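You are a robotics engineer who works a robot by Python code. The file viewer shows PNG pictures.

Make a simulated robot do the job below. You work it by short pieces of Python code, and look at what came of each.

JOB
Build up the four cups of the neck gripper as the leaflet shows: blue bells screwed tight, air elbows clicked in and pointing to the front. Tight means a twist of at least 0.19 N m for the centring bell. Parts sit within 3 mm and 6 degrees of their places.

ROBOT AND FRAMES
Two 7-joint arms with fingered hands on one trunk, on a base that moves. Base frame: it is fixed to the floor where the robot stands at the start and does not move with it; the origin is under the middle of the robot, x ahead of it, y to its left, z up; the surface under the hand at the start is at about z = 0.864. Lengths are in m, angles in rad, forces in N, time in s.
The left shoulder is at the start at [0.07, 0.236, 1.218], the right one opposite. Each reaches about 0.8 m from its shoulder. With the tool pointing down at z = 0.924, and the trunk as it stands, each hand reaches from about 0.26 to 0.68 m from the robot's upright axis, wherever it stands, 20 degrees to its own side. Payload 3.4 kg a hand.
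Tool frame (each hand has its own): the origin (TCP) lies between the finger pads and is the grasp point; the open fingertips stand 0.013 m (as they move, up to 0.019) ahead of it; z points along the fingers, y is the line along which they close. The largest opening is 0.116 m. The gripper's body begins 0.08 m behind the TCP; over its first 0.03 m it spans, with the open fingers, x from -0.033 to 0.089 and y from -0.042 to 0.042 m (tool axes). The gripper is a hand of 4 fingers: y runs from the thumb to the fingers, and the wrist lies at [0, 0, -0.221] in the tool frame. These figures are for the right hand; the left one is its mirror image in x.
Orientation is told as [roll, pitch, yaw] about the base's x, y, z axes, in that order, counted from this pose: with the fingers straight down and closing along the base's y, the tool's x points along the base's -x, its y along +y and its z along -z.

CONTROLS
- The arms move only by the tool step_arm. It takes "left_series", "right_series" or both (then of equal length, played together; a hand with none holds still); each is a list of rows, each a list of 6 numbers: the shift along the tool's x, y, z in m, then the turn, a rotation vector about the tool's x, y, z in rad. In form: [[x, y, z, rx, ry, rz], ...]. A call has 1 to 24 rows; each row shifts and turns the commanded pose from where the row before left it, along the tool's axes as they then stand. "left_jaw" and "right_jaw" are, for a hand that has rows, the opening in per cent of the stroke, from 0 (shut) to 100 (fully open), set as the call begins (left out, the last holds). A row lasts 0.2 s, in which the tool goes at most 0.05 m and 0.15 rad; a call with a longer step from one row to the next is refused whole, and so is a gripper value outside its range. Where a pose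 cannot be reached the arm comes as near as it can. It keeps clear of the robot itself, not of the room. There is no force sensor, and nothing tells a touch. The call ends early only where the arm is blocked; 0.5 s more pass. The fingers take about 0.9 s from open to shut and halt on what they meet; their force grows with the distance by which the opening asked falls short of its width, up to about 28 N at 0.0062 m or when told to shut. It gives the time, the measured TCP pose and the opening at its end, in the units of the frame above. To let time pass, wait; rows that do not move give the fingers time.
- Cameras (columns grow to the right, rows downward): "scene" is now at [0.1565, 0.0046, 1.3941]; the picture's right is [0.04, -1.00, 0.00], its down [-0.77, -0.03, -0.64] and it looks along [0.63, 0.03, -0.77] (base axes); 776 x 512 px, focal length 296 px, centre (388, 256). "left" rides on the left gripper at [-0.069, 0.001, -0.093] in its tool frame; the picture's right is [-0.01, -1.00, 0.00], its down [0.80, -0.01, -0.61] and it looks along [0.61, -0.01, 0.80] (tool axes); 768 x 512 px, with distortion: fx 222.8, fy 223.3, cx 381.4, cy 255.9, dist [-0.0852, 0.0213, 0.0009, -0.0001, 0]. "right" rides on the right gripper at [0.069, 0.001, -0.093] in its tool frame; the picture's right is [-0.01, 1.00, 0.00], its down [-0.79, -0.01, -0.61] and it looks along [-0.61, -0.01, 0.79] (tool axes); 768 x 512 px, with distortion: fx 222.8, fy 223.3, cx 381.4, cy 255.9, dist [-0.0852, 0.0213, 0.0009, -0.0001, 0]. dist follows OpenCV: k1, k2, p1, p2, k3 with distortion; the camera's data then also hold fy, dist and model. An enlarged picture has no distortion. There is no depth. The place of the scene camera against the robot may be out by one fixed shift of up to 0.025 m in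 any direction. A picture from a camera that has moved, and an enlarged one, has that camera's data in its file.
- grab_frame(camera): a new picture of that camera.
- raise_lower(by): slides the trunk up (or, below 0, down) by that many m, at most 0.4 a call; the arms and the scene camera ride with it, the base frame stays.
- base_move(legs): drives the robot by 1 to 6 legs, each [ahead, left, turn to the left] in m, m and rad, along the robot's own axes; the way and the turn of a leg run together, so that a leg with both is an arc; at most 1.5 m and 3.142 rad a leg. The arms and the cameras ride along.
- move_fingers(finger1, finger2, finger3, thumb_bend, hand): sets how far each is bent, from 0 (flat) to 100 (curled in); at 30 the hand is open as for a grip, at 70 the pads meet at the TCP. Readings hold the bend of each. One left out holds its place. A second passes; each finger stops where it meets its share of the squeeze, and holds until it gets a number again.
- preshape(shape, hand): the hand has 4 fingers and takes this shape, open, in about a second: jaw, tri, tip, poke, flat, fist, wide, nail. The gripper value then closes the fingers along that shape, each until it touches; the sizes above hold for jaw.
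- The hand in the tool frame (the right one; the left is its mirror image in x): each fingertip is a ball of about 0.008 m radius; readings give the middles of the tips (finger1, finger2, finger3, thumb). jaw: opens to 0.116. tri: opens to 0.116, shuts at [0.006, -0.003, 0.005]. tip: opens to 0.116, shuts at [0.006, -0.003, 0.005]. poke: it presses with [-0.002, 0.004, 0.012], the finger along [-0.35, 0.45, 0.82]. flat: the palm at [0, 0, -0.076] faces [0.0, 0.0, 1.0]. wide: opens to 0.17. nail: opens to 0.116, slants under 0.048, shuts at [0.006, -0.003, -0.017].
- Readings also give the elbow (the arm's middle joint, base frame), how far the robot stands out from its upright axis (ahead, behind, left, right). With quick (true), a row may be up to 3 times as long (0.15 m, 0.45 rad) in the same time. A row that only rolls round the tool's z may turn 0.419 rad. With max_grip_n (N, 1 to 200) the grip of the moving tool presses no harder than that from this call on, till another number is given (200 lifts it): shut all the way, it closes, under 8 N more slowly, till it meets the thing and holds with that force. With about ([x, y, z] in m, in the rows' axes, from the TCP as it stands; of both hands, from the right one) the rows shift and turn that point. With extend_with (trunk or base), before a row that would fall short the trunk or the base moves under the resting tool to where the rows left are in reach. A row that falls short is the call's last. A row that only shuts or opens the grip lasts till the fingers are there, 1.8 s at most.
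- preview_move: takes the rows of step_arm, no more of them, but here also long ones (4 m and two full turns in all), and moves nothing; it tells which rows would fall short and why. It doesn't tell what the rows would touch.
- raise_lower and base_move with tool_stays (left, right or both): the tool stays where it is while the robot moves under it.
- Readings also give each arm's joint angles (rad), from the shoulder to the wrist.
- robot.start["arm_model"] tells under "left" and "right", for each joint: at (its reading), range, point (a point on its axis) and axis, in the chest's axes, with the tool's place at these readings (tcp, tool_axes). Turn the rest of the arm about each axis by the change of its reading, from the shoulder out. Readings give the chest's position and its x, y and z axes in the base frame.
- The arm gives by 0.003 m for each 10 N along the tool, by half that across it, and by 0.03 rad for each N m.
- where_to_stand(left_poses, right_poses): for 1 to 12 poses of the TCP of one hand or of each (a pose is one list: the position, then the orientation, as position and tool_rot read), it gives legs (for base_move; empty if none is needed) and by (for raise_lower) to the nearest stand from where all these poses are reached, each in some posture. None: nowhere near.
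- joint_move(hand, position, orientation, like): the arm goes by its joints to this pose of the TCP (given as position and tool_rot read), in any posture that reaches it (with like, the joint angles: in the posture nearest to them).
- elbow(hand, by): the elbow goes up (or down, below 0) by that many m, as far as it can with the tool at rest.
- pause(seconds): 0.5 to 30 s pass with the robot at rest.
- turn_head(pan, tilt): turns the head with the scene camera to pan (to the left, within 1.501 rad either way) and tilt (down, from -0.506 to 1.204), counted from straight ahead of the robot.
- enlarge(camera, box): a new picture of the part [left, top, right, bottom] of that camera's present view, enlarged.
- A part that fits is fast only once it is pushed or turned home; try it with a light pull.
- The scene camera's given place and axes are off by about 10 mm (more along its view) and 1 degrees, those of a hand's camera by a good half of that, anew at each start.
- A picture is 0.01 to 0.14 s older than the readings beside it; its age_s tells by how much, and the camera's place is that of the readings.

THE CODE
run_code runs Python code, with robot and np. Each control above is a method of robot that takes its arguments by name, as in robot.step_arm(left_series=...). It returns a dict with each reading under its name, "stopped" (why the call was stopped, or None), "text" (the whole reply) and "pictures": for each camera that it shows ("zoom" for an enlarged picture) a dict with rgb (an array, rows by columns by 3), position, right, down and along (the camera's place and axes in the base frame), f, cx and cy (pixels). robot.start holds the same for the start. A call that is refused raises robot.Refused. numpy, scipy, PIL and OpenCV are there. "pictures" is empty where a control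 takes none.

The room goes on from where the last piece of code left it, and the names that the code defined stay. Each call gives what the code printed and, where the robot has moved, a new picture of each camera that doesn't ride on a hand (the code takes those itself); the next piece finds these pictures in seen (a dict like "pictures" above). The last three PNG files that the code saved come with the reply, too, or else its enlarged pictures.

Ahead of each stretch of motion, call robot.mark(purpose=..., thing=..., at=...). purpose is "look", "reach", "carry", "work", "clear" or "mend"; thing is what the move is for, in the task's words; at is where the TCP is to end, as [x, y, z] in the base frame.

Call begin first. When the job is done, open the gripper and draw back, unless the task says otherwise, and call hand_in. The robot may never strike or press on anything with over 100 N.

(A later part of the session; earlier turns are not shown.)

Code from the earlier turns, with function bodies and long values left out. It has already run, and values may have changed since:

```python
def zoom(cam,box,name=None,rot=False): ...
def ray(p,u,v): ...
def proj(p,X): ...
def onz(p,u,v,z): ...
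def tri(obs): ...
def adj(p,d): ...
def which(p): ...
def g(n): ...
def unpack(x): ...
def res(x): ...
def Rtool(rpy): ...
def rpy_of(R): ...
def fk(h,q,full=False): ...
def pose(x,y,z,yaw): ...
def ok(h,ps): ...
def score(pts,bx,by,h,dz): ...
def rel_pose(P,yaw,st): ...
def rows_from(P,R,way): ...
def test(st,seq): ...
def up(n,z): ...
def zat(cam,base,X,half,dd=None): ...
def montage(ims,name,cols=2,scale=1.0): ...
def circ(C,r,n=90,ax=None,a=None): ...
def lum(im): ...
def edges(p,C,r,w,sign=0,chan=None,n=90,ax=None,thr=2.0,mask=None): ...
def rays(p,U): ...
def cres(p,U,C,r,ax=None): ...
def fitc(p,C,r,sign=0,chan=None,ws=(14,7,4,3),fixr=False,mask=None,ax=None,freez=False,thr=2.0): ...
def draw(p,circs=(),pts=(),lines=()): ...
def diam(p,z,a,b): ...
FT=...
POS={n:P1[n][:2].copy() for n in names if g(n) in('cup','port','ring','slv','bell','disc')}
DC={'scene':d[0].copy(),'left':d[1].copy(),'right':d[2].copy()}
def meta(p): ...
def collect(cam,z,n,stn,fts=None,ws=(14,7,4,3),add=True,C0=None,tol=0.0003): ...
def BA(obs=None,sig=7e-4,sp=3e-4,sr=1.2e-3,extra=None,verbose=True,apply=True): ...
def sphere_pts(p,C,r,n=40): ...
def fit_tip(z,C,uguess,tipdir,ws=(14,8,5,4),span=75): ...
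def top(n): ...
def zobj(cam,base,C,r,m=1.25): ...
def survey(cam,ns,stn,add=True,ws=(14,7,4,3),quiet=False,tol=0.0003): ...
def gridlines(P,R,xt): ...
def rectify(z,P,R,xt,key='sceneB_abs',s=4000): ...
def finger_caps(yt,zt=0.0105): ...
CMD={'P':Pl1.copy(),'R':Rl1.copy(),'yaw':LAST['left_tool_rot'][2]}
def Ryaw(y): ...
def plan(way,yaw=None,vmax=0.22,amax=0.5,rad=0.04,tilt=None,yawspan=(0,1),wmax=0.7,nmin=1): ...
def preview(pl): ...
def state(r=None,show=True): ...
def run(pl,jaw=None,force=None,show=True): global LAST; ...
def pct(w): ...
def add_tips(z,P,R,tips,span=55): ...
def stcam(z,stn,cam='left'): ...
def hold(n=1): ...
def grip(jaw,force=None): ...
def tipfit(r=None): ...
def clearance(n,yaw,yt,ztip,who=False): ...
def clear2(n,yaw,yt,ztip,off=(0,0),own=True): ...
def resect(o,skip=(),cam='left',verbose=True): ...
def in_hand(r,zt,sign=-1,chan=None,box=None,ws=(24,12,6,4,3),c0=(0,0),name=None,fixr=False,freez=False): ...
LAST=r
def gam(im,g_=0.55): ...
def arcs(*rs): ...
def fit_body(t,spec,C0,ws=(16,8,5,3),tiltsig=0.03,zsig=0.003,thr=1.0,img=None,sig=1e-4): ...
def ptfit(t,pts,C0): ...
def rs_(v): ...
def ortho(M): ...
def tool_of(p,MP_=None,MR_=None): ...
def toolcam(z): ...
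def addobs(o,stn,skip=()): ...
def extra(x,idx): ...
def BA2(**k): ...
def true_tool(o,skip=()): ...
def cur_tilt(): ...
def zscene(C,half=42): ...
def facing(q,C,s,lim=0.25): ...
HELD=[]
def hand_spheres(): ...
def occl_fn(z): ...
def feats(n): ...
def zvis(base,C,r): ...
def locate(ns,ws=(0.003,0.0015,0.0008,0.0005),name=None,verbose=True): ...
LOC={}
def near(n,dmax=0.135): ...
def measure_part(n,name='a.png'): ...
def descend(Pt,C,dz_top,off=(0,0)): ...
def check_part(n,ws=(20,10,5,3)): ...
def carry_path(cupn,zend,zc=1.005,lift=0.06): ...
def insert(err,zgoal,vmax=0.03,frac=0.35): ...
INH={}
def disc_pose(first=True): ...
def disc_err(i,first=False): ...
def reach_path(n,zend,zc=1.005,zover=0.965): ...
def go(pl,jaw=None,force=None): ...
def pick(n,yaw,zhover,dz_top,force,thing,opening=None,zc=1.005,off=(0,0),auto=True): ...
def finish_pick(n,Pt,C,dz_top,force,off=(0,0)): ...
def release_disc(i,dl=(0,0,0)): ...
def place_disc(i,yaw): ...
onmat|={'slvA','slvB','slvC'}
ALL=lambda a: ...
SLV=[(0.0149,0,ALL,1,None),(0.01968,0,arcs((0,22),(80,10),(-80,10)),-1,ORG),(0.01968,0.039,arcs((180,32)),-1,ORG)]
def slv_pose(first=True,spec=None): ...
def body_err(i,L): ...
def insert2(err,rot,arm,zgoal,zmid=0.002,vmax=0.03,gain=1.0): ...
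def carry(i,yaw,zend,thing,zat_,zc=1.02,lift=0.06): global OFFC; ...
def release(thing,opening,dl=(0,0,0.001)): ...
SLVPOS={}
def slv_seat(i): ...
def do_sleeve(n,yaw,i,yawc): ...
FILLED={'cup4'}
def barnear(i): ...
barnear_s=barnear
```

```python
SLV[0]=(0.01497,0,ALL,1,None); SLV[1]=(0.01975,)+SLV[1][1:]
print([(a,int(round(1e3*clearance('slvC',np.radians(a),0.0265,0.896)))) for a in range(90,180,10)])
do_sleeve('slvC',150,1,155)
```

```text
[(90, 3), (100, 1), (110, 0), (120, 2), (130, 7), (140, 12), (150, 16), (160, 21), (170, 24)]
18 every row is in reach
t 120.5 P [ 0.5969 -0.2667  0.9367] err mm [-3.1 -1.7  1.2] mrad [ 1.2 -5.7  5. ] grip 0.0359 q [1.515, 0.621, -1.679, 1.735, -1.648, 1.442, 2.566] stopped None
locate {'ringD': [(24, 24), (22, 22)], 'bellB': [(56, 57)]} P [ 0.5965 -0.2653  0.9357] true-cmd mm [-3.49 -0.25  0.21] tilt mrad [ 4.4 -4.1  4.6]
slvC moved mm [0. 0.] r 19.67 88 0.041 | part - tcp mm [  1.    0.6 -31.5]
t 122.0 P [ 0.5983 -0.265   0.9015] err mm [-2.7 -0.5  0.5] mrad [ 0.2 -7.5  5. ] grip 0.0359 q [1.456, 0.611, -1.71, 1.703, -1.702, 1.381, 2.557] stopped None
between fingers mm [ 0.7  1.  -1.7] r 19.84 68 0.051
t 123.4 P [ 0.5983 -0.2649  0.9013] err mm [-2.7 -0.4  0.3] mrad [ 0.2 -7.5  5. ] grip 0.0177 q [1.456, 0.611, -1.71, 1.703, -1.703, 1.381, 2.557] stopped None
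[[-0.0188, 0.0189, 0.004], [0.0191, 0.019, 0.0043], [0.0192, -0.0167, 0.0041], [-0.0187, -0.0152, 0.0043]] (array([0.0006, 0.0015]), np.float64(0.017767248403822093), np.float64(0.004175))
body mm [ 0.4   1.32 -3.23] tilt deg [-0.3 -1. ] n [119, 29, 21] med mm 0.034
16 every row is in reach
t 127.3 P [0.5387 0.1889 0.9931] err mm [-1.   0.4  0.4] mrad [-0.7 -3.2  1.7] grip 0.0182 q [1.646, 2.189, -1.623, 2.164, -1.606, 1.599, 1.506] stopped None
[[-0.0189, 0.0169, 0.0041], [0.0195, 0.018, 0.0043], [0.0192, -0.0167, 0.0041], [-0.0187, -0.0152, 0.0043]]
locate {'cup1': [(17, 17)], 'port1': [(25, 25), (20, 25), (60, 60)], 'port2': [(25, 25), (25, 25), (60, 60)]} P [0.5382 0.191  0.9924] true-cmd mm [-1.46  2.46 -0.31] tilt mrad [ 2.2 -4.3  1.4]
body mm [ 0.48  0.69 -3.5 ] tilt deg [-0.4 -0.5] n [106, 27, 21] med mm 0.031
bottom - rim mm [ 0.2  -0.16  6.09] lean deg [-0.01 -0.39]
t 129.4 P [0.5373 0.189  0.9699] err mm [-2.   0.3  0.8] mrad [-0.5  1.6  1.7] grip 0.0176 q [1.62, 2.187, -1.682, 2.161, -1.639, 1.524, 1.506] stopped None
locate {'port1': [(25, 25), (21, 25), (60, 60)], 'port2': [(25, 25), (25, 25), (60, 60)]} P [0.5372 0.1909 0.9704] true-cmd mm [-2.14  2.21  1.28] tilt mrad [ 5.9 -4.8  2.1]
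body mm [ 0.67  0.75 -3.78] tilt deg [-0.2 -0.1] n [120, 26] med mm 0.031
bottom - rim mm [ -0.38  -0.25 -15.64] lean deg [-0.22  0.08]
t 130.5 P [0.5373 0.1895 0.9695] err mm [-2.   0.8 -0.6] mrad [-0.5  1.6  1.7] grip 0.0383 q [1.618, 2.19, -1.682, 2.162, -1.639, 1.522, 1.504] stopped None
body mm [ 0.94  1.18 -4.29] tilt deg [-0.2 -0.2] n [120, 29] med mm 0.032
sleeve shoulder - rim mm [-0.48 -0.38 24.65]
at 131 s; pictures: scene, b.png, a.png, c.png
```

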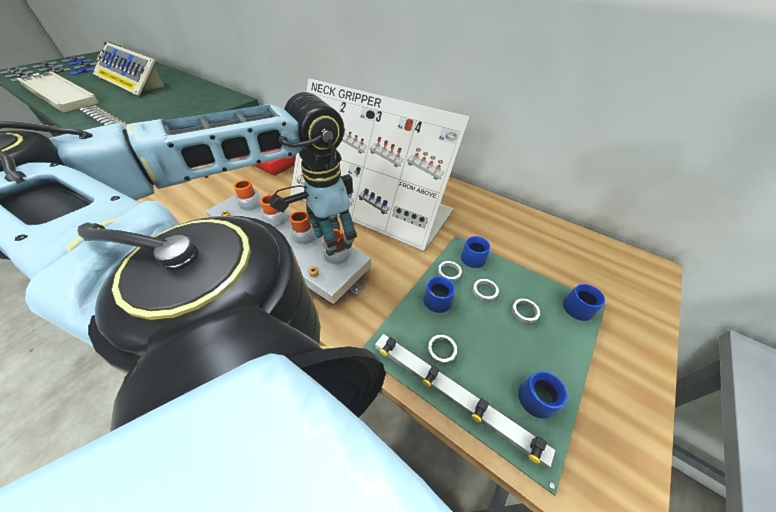

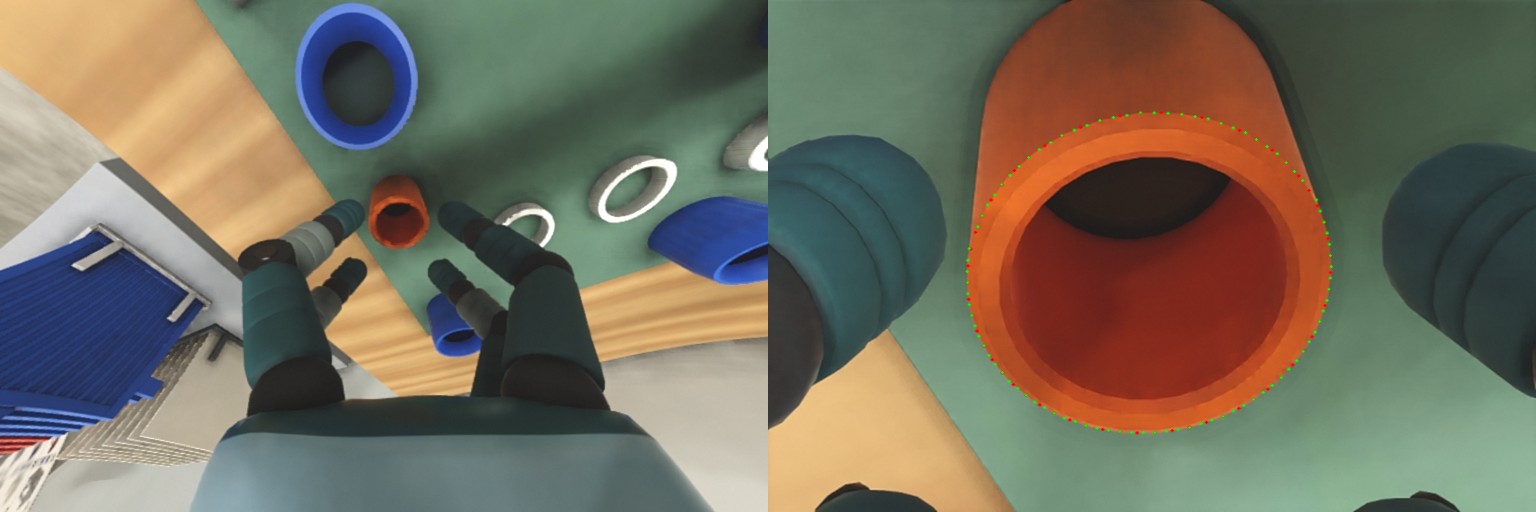

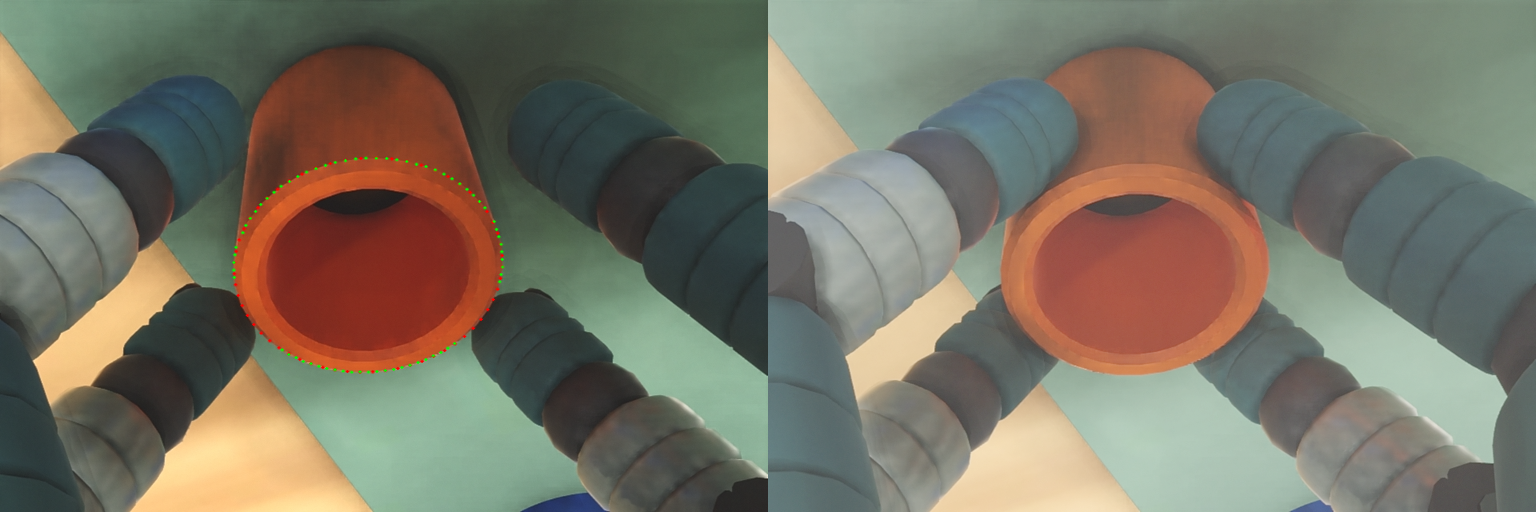

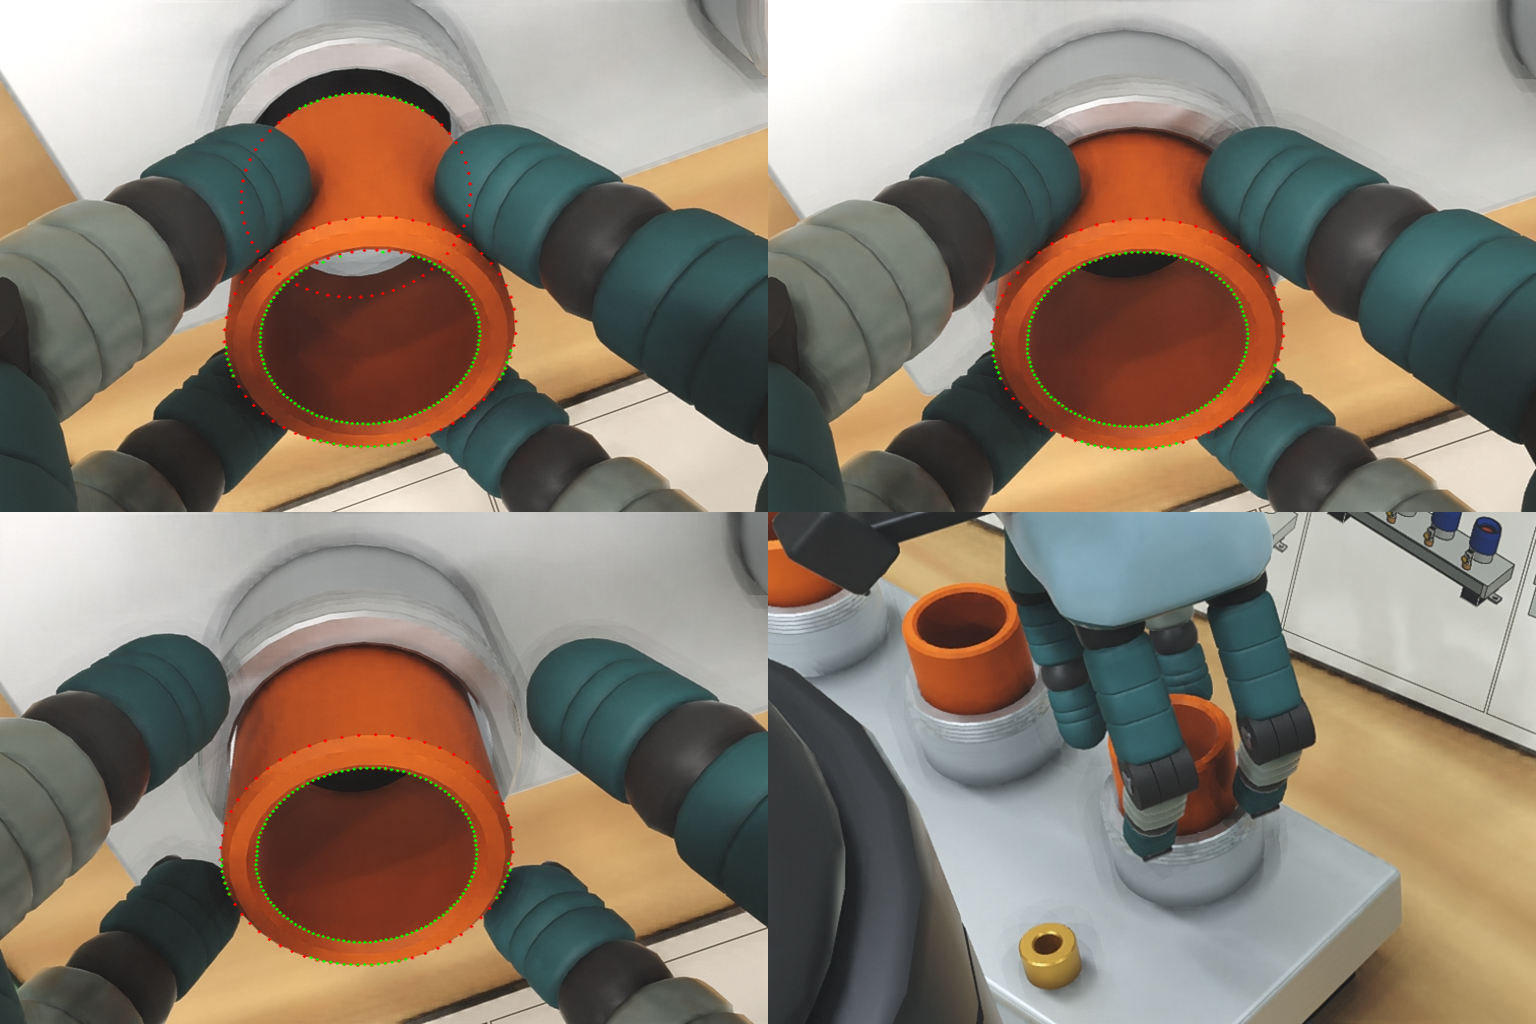

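```python
print('    ',list(range(60,190,10)))
sv=set(onmat)
for n in('ringD','ringC','ringB','ringA'):
    print(n,[int(round(1e3*clearance(n,np.radians(a),0.033,0.873))) for a in range(60,190,10)]); onmat.discard(n)
for n in('bellD','bellC','bellB','bellA'):
    print(n,[int(round(1e3*clearance(n,np.radians(a),0.041,0.89))) for a in range(60,190,10)])
onmat|=sv; print(onmat,SLVPOS)
```

```text
[60, 70, 80, 90, 100, 110, 120, 130, 140, 150, 160, 170, 180]
ringD [21, 22, 26, 33, 33, 27, 21, 16, 13, 11, 12, 15, 18]
ringC [14, 14, 16, 9, 4, 3, 5, 9, 5, 3, 5, 10, 17]
ringB [-9, -7, -9, -9, -9, -6, -8, -7, -2, 6, 12, 19, 15]
ringA [39, 30, 23, 18, 16, 17, 21, 18, 16, 17, 20, 27, 34]
bellD [133, 133, 135, 135, 133, 133, 136, 140, 142, 138, 137, 138, 141]
bellC [62, 61, 64, 64, 62, 62, 64, 69, 75, 82, 89, 97, 98]
bellB [133, 133, 135, 135, 133, 133, 136, 140, 143, 143, 146, 144, 143]
bellA [62, 61, 64, 64, 62, 62, 64, 69, 75, 82, 89, 97, 98]
{'ringD', 'bellC', 'ringB', 'bellB', 'bellA', 'bellD', 'ringC', 'ringA'} {4: array([0.5421, 0.4756, 0.9739]), 3: array([0.5409, 0.3811, 0.975 ]), 2: array([0.5385, 0.2856, 0.9747]), 1: array([0.5374, 0.1899, 0.9741])}
at 131 s; pictures: none, as the robot has not moved
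```

```python
HELD[:]=[]
RB=[320,170,485,305]
RING=[(0.02033,0,ALL,1,None),(0.02538,0,arcs((0,25),(180,25)),-1,None)]
def ring_pose(first=True):
    z=zoom('left',RB); t=toolcam(z)
    C,A,im=fit_body(t,RING,np.array([0,0,0.003]) if first else INH['C'],ws=(16,8,5,3) if first else (8,5,3),thr=2,tiltsig=0.05)
    INH.update(C=C,A=A); return C,A,im
print(pick('ringD',165,0.908,0.0032,5,'white ring',opening=0.050,zc=1.015))
C_,A_,im=ring_pose(); montage([im],'c.png',cols=1)
```

```text
15 every row is in reach
t 134.0 P [ 0.6752 -0.1804  0.908 ] err mm [-1.4  0.9  0.5] mrad [ 3.8 -2.8 -0.8] grip 0.0499 q [1.459, 0.81, -1.684, 1.595, -1.66, 1.381, 2.499] stopped None
locate {'ringC': [(43, 43), (48, 48)]} P [ 0.6743 -0.181   0.9086] true-cmd mm [-2.28  0.27  1.11] tilt mrad [ 5.8 -0.9 -2.8]
ringD moved mm [-0.1 -0. ] r 25.36 87 0.042 | part - tcp mm [ -0.3   0.  -33.8]
t 135.5 P [ 0.6736 -0.1802  0.8785] err mm [-2.7  1.1  1.6] mrad [ 3.8 -2.8 -0.8] grip 0.0499 q [1.428, 0.791, -1.733, 1.564, -1.679, 1.309, 2.498] stopped None
between fingers mm [0.6 0.8 2.6] r 25.27 80 0.054
t 136.9 P [ 0.6737 -0.1802  0.8785] err mm [-2.6  1.1  1.6] mrad [ 3.8 -2.8 -0.8] grip 0.0342 q [1.428, 0.791, -1.735, 1.566, -1.679, 1.307, 2.498] stopped None
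[[-0.0185, 0.0242, 0.0035], [0.0192, 0.0241, 0.0053], [0.0186, -0.0248, 0.0037], [-0.0187, -0.024, 0.0039]] (array([ 0.0004, -0.0001]), np.float64(0.022676106120940134), np.float64(0.0041))
True
body mm [0.75 0.43 2.59] tilt deg [-0.1 -0.4] n [120, 34] med mm 0.031
at 137 s; pictures: scene, b.png, a.png, c.png
```

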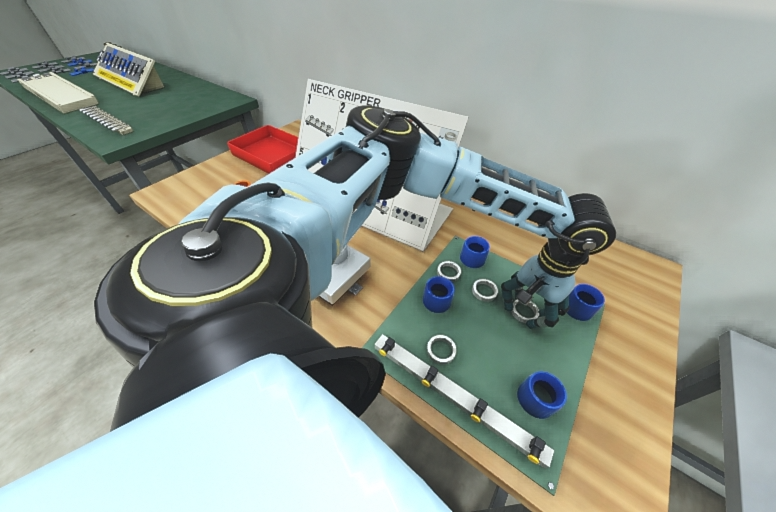

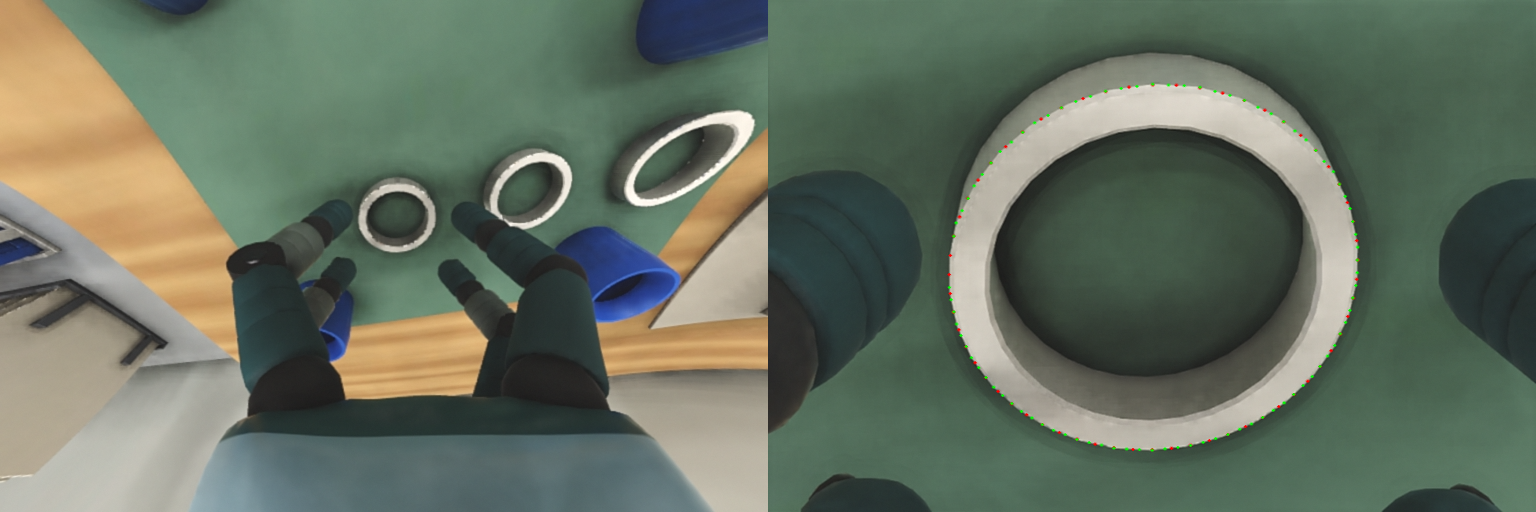

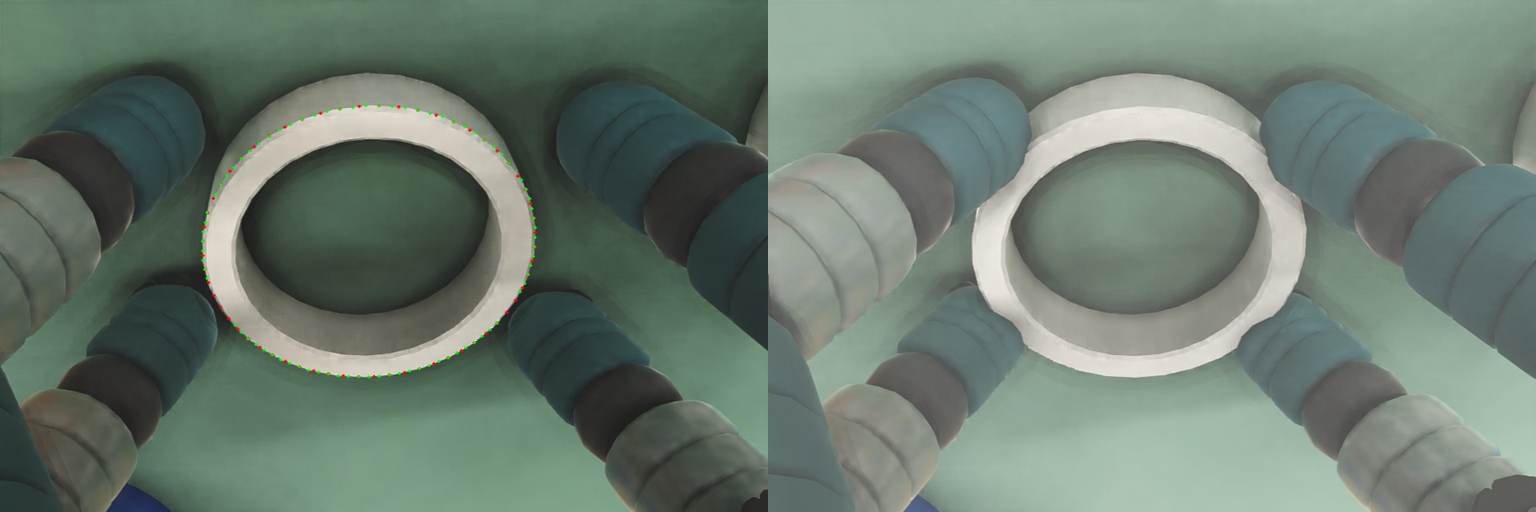

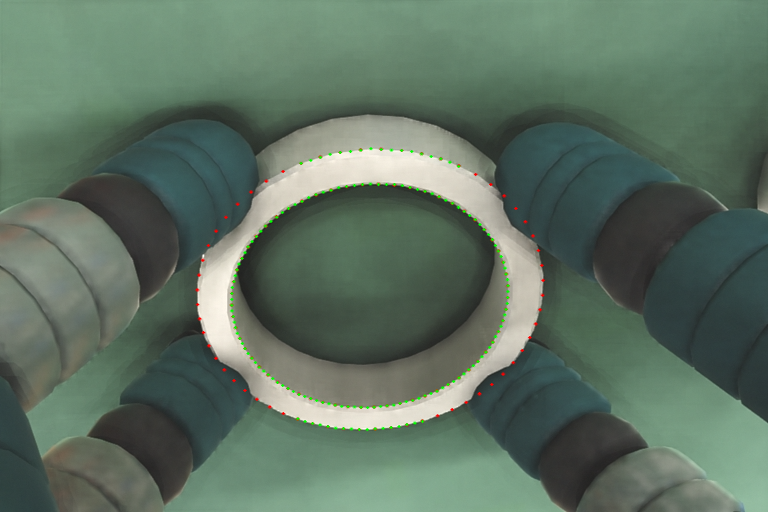

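```python
robot.mark(purpose='carry',thing='white ring',at=[*map(float,POS['cup4']),0.963])
run(plan([CMD['P']+[0,0,0.025]],vmax=0.08,amax=0.2,tilt=cur_tilt())); print(LAST['left_fingertips'])
C_,A_,im=ring_pose(False); montage([im],'c.png',cols=1)
```

```text
t 138.2 P [ 0.6741 -0.1813  0.9016] err mm [-2.2 -0.  -0.3] mrad [ 3.8 -2.8 -0.8] grip 0.0342 q [1.464, 0.808, -1.712, 1.593, -1.658, 1.356, 2.499] stopped None
[[-0.0185, 0.0242, 0.0035], [0.0192, 0.0241, 0.0053], [0.0186, -0.0248, 0.0037], [-0.0187, -0.024, 0.0039]]
body mm [0.71 0.44 2.53] tilt deg [-0.1 -0.4] n [120, 34] med mm 0.032
at 138 s; pictures: scene, c.png
```

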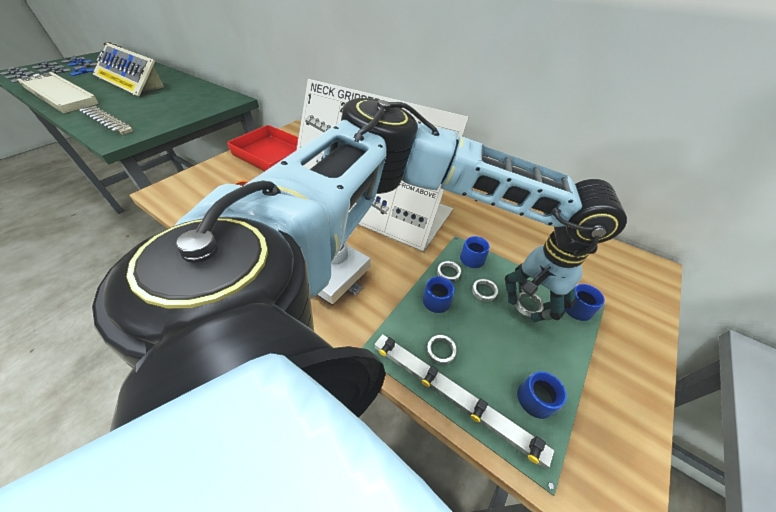

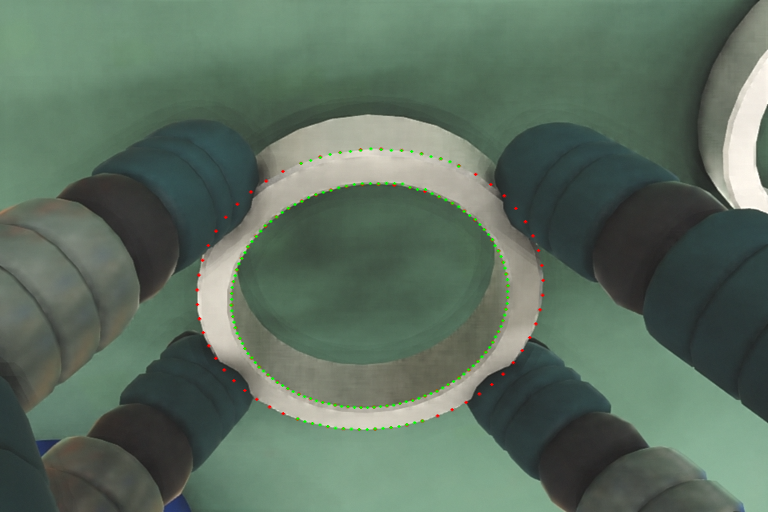

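```python
HELD[:]=[(np.array([0.0229*np.cos(a),0.0229*np.sin(a),z_]),0.0042) for a in np.linspace(0,2*np.pi,36,endpoint=False) for z_ in(0.004,0.008,0.012)]
carry(4,165,0.994,'white ring',0.963,zc=1.02,lift=0.04)
def sleeve_at(i):
    z=zoom('left',RB); q=adj(z,DC['left']+LOC['v']); free=occl_fn(z); C0=top('cup%d'%i)+[0,0,0.0243]
    C,rr,U,e=fitc(q,C0,0.01497,1,ws=(14,6,3),mask=lambda X,U:free(U),fixr=True)
    print('sleeve - cup mm',np.round((C-C0)[:2]*1e3,2),len(U),round(e*1e3,3)); 
    return (C-C0 if len(U)>20 and e<1.5e-4 and np.linalg.norm(C-C0)<0.0016 else np.zeros(3)),draw(q,[(C,0.01497),(C,0.0197)],U)
locate(barnear(4)); C_,A_,im=ring_pose(False); E4=body_err(4,0.0105); so,im2=sleeve_at(4)
montage([im,im2,zscene(top('cup4')),LOC['base']],'a.png')
```

```text
20 every row is in reach
t 142.6 P [0.544  0.4728 0.9931] err mm [-1.7  1.  -0.4] mrad [-0.9 -4.7 -2.8] grip 0.0343 q [1.637, 1.939, -1.593, 0.927, -1.613, 1.583, 0.688] stopped None
[[-0.0185, 0.0242, 0.0035], [0.0192, 0.0241, 0.0053], [0.019, -0.0242, 0.0044], [-0.0189, -0.0232, 0.0043]]
locate {'port3': [(25, 25), (25, 25), (60, 60)], 'port4': [(26, 26), (22, 26), (60, 60)]} P [0.5439 0.4756 0.9925] true-cmd mm [-1.79  3.77 -1.05] tilt mrad [-10.4   0.7  -1.1]
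body mm [1.01 0.35 2.42] tilt deg [-0.1 -0.5] n [116, 18] med mm 0.033
bottom - rim mm [ 1.6   0.05 30.04] lean deg [ 0.55 -0.5 ]
sleeve - cup mm [-1.25  0.77] 38 0.028
at 143 s; pictures: scene, a.png
```

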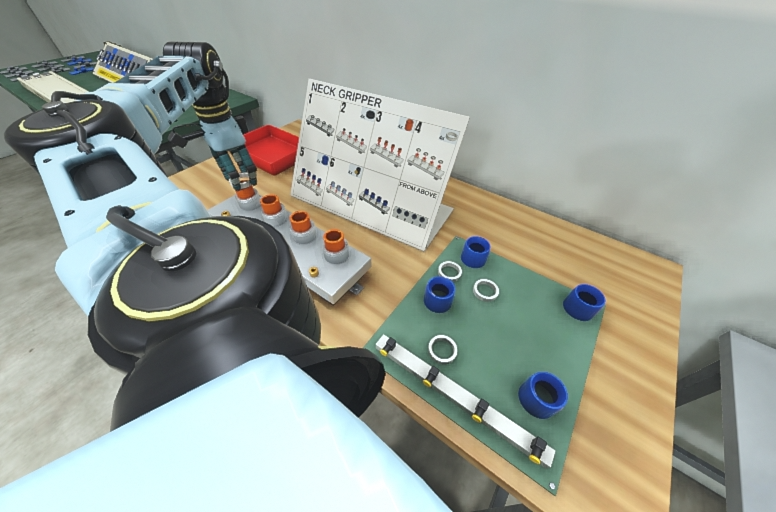

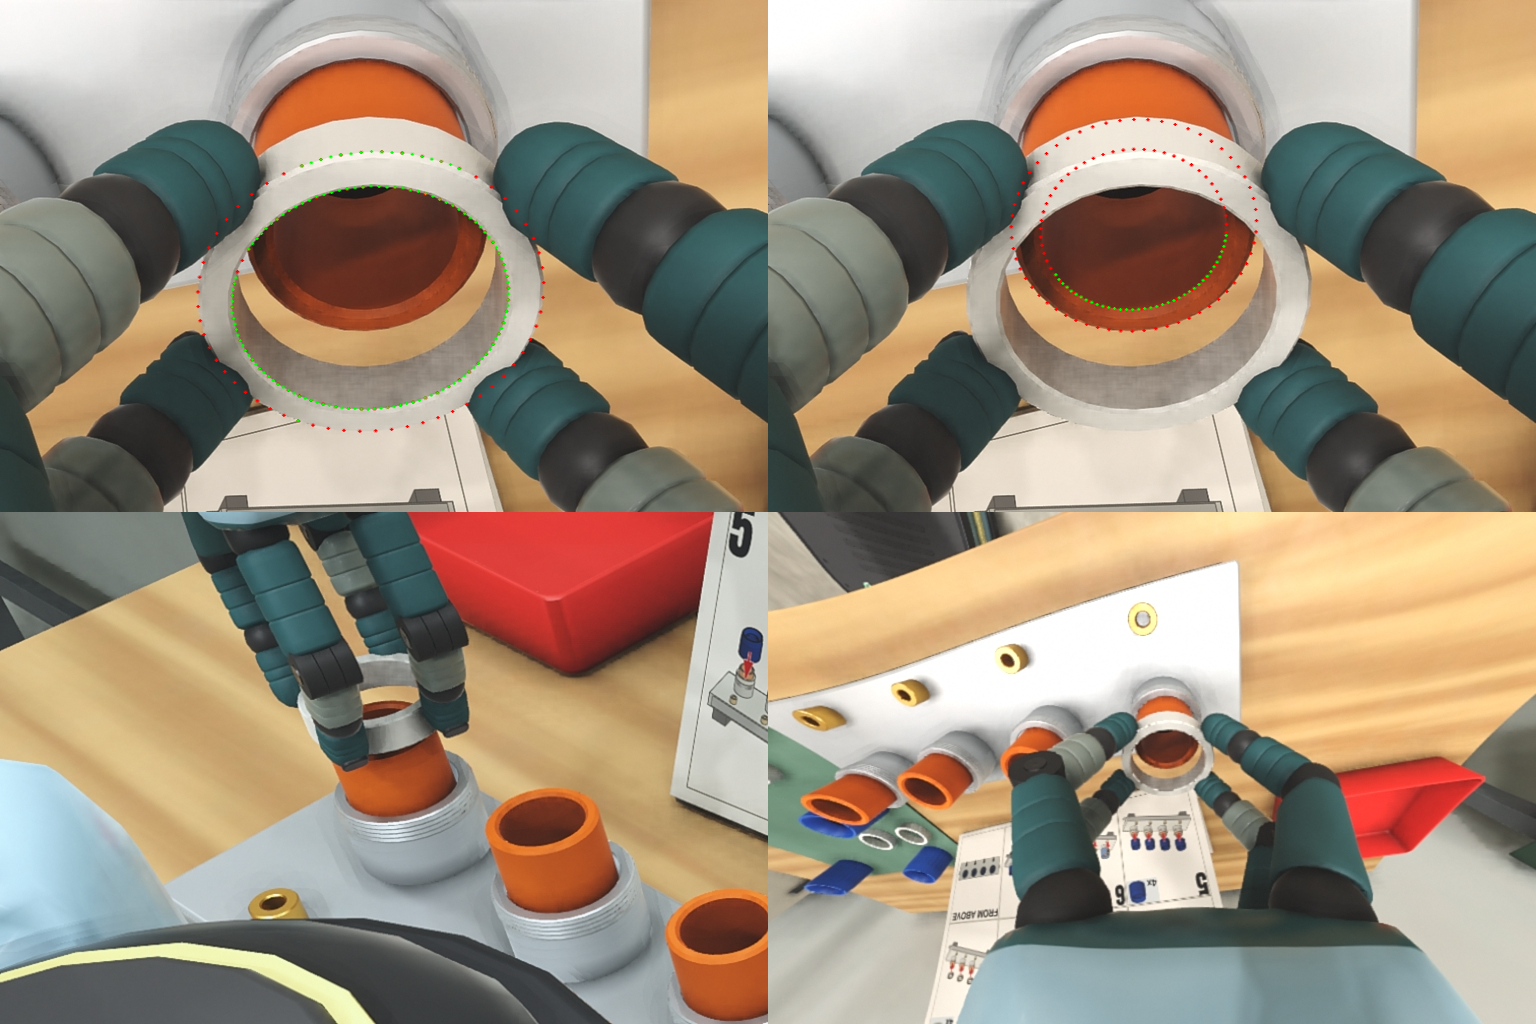

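```python
_feats=feats
def feats(n):
    if n in FILLED: return [([(FT['cupin'][1],0),(0.0204,-0.0007)],1,None,-1)]
    return _feats(n)
RINGED=set()
def barnear(i): return ['port%d'%j for j in(1,2,3,4) if abs(j-i)<=2]+['cup%d'%j for j in(i-1,i,i+1) if 1<=j<=4 and 'cup%d'%j not in RINGED]
locate(barnear(4),name='b.png'); E4=body_err(4,0.0105); so,im2=sleeve_at(4)
err,rot,arm=E4; err=err-so
insert2(err,rot,arm,-0.001,zmid=0.0275,gain=0.7,vmax=0.035)
locate(barnear(4)[:-1]); C_,A_,im=ring_pose(False); E4=body_err(4,0.0105); print(LAST['left_fingertips'])
montage([im,zscene(top('cup4'))],'a.png')
```

```text
locate {'port2': [(25, 25), (25, 25), (51, 52)], 'port3': [(26, 26), (26, 26), (60, 60)], 'port4': [(22, 25), (20, 25), (60, 60)], 'cup3': [(14, 14)], 'cup4': [(15, 21)]} P [0.5436 0.4748 0.994 ] true-cmd mm [-2.14  3.02  0.53] tilt mrad [ 1.8 -4.9 -1.4]
bottom - rim mm [ 1.32 -0.54 31.62] lean deg [-0.15 -0.18]
sleeve - cup mm [-0.25  0.24] 39 0.047
t 144.7 P [0.5415 0.4731 0.9633] err mm [-2.6  0.5  2.4] mrad [ 2.  -2.7 -2.8] grip 0.0327 q [1.676, 1.937, -1.719, 0.916, -1.569, 1.499, 0.681] stopped None
locate {'port2': [(25, 25), (25, 25), (45, 45)], 'port3': [(25, 25), (25, 25), (58, 58)], 'port4': [(25, 25), (20, 25), (60, 60)], 'cup3': [(7, 7)]} P [0.5422 0.4756 0.963 ] true-cmd mm [-1.96  2.93  2.17] tilt mrad [ 4.  -5.6 -0.1]
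body mm [-0.49  0.79 -1.37] tilt deg [-6.6 -2.7] n [58, 0] med mm 0.09
bottom - rim mm [-2.37 -0.91  4.49] lean deg [ 5.43 -3.97]
[[-0.0185, 0.0242, 0.0035], [0.0193, 0.0254, 0.0044], [0.019, -0.0242, 0.0044], [-0.0194, -0.024, 0.0047]]
at 145 s; pictures: scene, b.png, a.png
```

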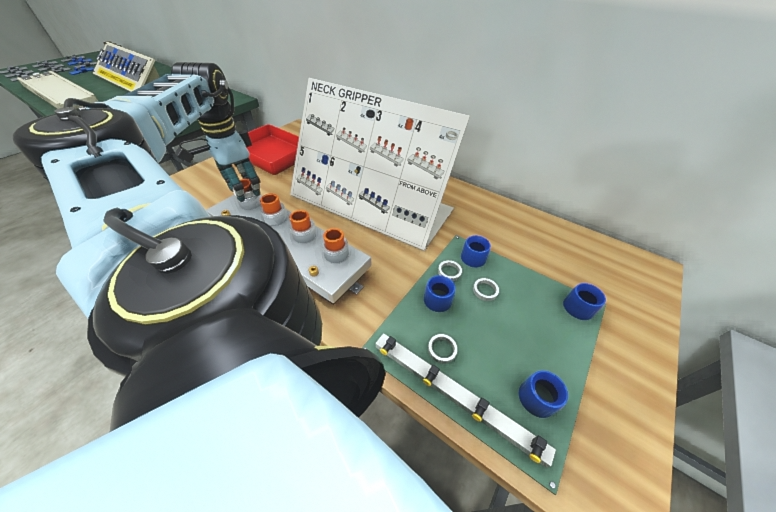

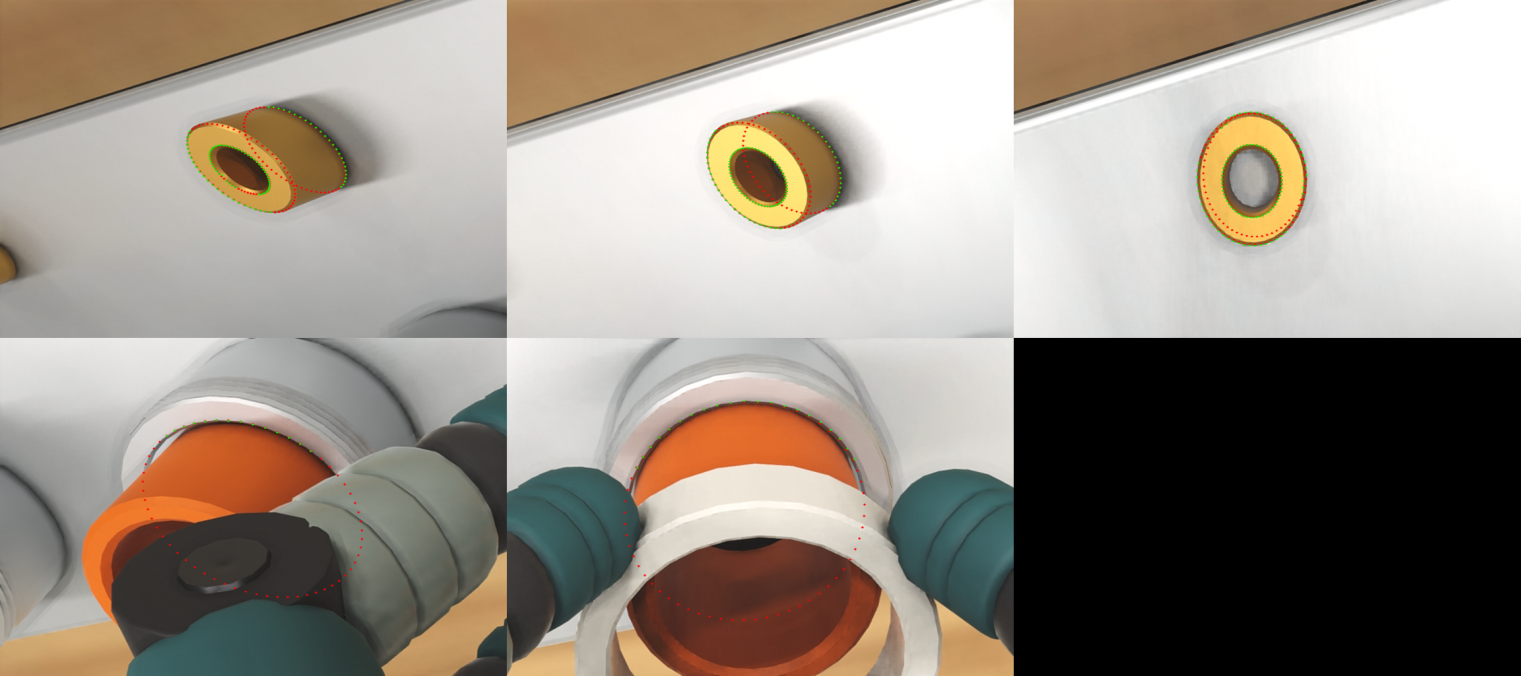

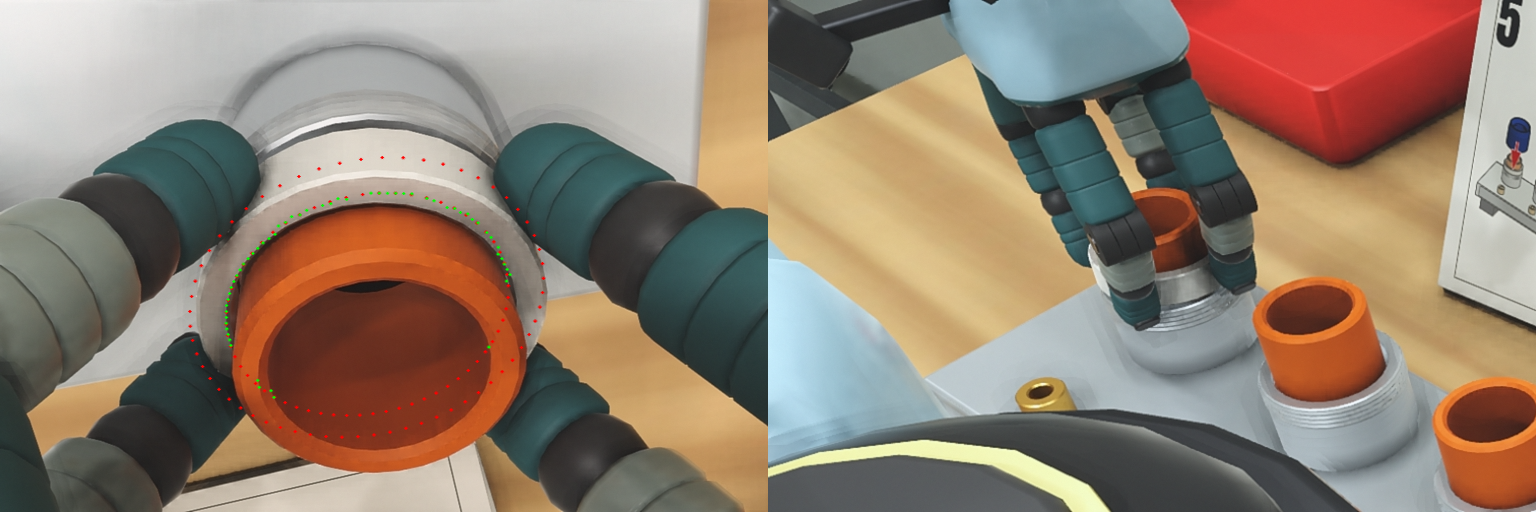

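```python
release('white ring',0.050); HELD[:]=[]; RINGED.add('cup4')
def ring_seat(i):
    locate(barnear(i),verbose=False); z=zoom('left',RB); q=adj(z,DC['left']+LOC['v']); c=top('cup%d'%i)
    return draw(q,[(c+[0,0,0.0105],0.0254),(c,0.0254,(0,0,255))])
montage([ring_seat(4),zscene(top('cup4'))],'a.png')
```

```text
t 145.6 P [0.5423 0.4728 0.9611] err mm [-1.8  0.2 -0.8] mrad [ 3.5 -1.1 -0.8] grip 0.0501 q [1.672, 1.939, -1.719, 0.922, -1.569, 1.499, 0.684] stopped None
at 146 s; pictures: scene, a.png
```

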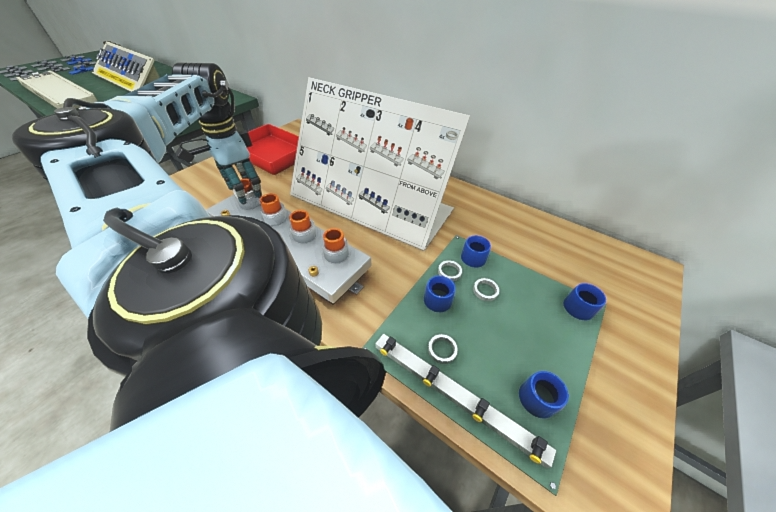

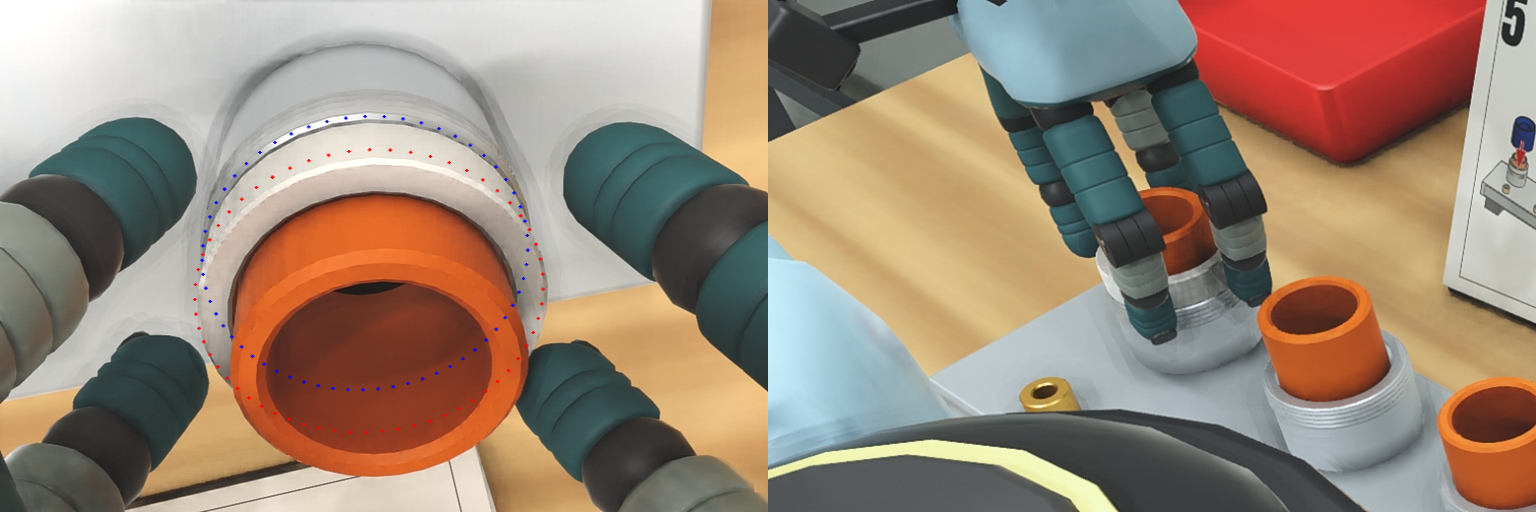

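```python
RHELD=[(np.array([0.0229*np.cos(a),0.0229*np.sin(a),z_]),0.0042) for a in np.linspace(0,2*np.pi,36,endpoint=False) for z_ in(0.004,0.008,0.012)]
def do_ring(n,yaw,i,yawc,look=None):
    HELD[:]=[]
    if not pick(n,yaw,0.908,0.0028,5,'white ring',zc=1.015): print('not gripped'); return
    ims=[zscene(top('cup%d'%look))] if look else []
    C_,A_,im=ring_pose()
    if C_[2]>0.0042 or np.degrees(np.arccos(A_[2,2]))>3: print('poor grip'); montage([im],'c.png'); return
    HELD[:]=RHELD
    carry(i,yawc,0.994,'white ring',0.963,zc=1.02,lift=0.06)
    locate(barnear(i)); C_,A_,im=ring_pose(False); err,rot,arm=body_err(i,0.0105); so,im2=sleeve_at(i); ims.append(im2)
    if np.hypot(*err[:2])<0.005 and 0.027<err[2]<0.035 and np.linalg.norm(rot)<0.06:
        insert2(err-so,rot,arm,-0.0005,zmid=0.0275,gain=0.7,vmax=0.035); RINGED.add('cup%d'%i)
        locate(barnear(i)); ims.append(zoom('left',RB))
        if (LOC['P']-CMD['P'])[2]<0.004:
            release('white ring',0.050); HELD[:]=[]; ims.append(ring_seat(i))
    montage(ims,'c.png')
do_ring('ringC',177,3,170,look=4)
```

```text
19 every row is in reach
t 150.0 P [ 0.6754 -0.097   0.9083] err mm [-2.7 -0.8  0.8] mrad [ 0.3  4.8 -1.2] grip 0.0503 q [1.477, 1.068, -1.717, 1.726, -1.653, 1.353, 2.58] stopped None
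locate {'bellC': [(25, 25)], 'ringB': [(30, 30), (30, 30)], 'bellA': [(37, 38)]} P [ 0.6754 -0.0963  0.908 ] true-cmd mm [-2.7  -0.08  0.49] tilt mrad [ 1.5  5.5 -0.1]
ringC moved mm [ 0.1 -0.1] r 25.35 90 0.051 | part - tcp mm [  0.3   0.3 -33.2]
t 151.4 P [ 0.675  -0.0979  0.8776] err mm [-3.4 -2.   0.5] mrad [ 0.2  2.8 -1.2] grip 0.0503 q [1.419, 1.044, -1.737, 1.688, -1.686, 1.286, 2.576] stopped None
between fingers mm [-0.6  0.1  2. ] r 25.2 87 0.055
t 152.5 P [ 0.6758 -0.0991  0.878 ] err mm [-2.6 -3.2  0.9] mrad [-1.8  2.9 -1.2] grip 0.0348 q [1.417, 1.044, -1.737, 1.689, -1.686, 1.286, 2.58] stopped None
[[-0.0192, 0.0233, 0.004], [0.0192, 0.025, 0.0039], [0.0191, -0.0252, 0.0042], [-0.0195, -0.0255, 0.0043]] (array([ 0.0003, -0.0006]), np.float64(0.02336085920702339), np.float64(0.0040999999999999995))
body mm [-0.14 -0.19  2.62] tilt deg [ 0.1 -0.1] n [120, 34] med mm 0.032
17 every row is in reach
t 156.7 P [0.5401 0.3775 0.9932] err mm [-2.6 -0.4 -0.5] mrad [ 0.1 -0.5 -0.1] grip 0.0347 q [1.67, 2.154, -1.602, 1.508, -1.632, 1.618, 1.141] stopped None
[[-0.0192, 0.0233, 0.004], [0.0192, 0.025, 0.0039], [0.0191, -0.0252, 0.0042], [-0.019, -0.0241, 0.0039]]
locate {'port1': [(25, 25), (25, 25), (54, 54)], 'port2': [(25, 25), (25, 25), (60, 60)], 'port3': [(25, 25), (17, 25), (60, 60)], 'port4': [(25, 25), (25, 25), (60, 60)], 'cup2': [(16, 16)], 'cup3': [(19, 19)]} P [0.5398 0.3798 0.9939] true-cmd mm [-2.88  1.85  0.2 ] tilt mrad [ 3.3 -3.2  0.4]
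body mm [ 0.13 -0.23  2.49] tilt deg [ 0.3 -0.2] n [115, 22] med mm 0.03
bottom - rim mm [-1.4   0.16 31.42] lean deg [-0.53 -0.  ]
sleeve - cup mm [0.53 0.84] 40 0.045
t 158.7 P [0.5424 0.3788 0.963 ] err mm [-2.2  0.1  1.2] mrad [ 0.4 -1.5 -1.1] grip 0.0345 q [1.721, 2.145, -1.717, 1.482, -1.646, 1.541, 1.133] stopped None
locate {'port1': [(25, 25), (25, 25), (44, 44)], 'port2': [(26, 26), (26, 26), (60, 60)], 'port3': [(25, 25), (22, 25), (60, 60)], 'port4': [(25, 25), (25, 25), (57, 57)], 'cup2': [(13, 13)]} P [0.5428 0.3808 0.9633] true-cmd mm [-1.8   2.11  1.5 ] tilt mrad [-2.9  1.9  0.6]
t 159.7 P [0.5427 0.3794 0.9631] err mm [-1.9  0.7  0.3] mrad [ 0.4 -1.5 -1.1] grip 0.0511 q [1.719, 2.145, -1.717, 1.48, -1.646, 1.541, 1.131] stopped None
at 160 s; pictures: scene, b.png, a.png, c.png
```

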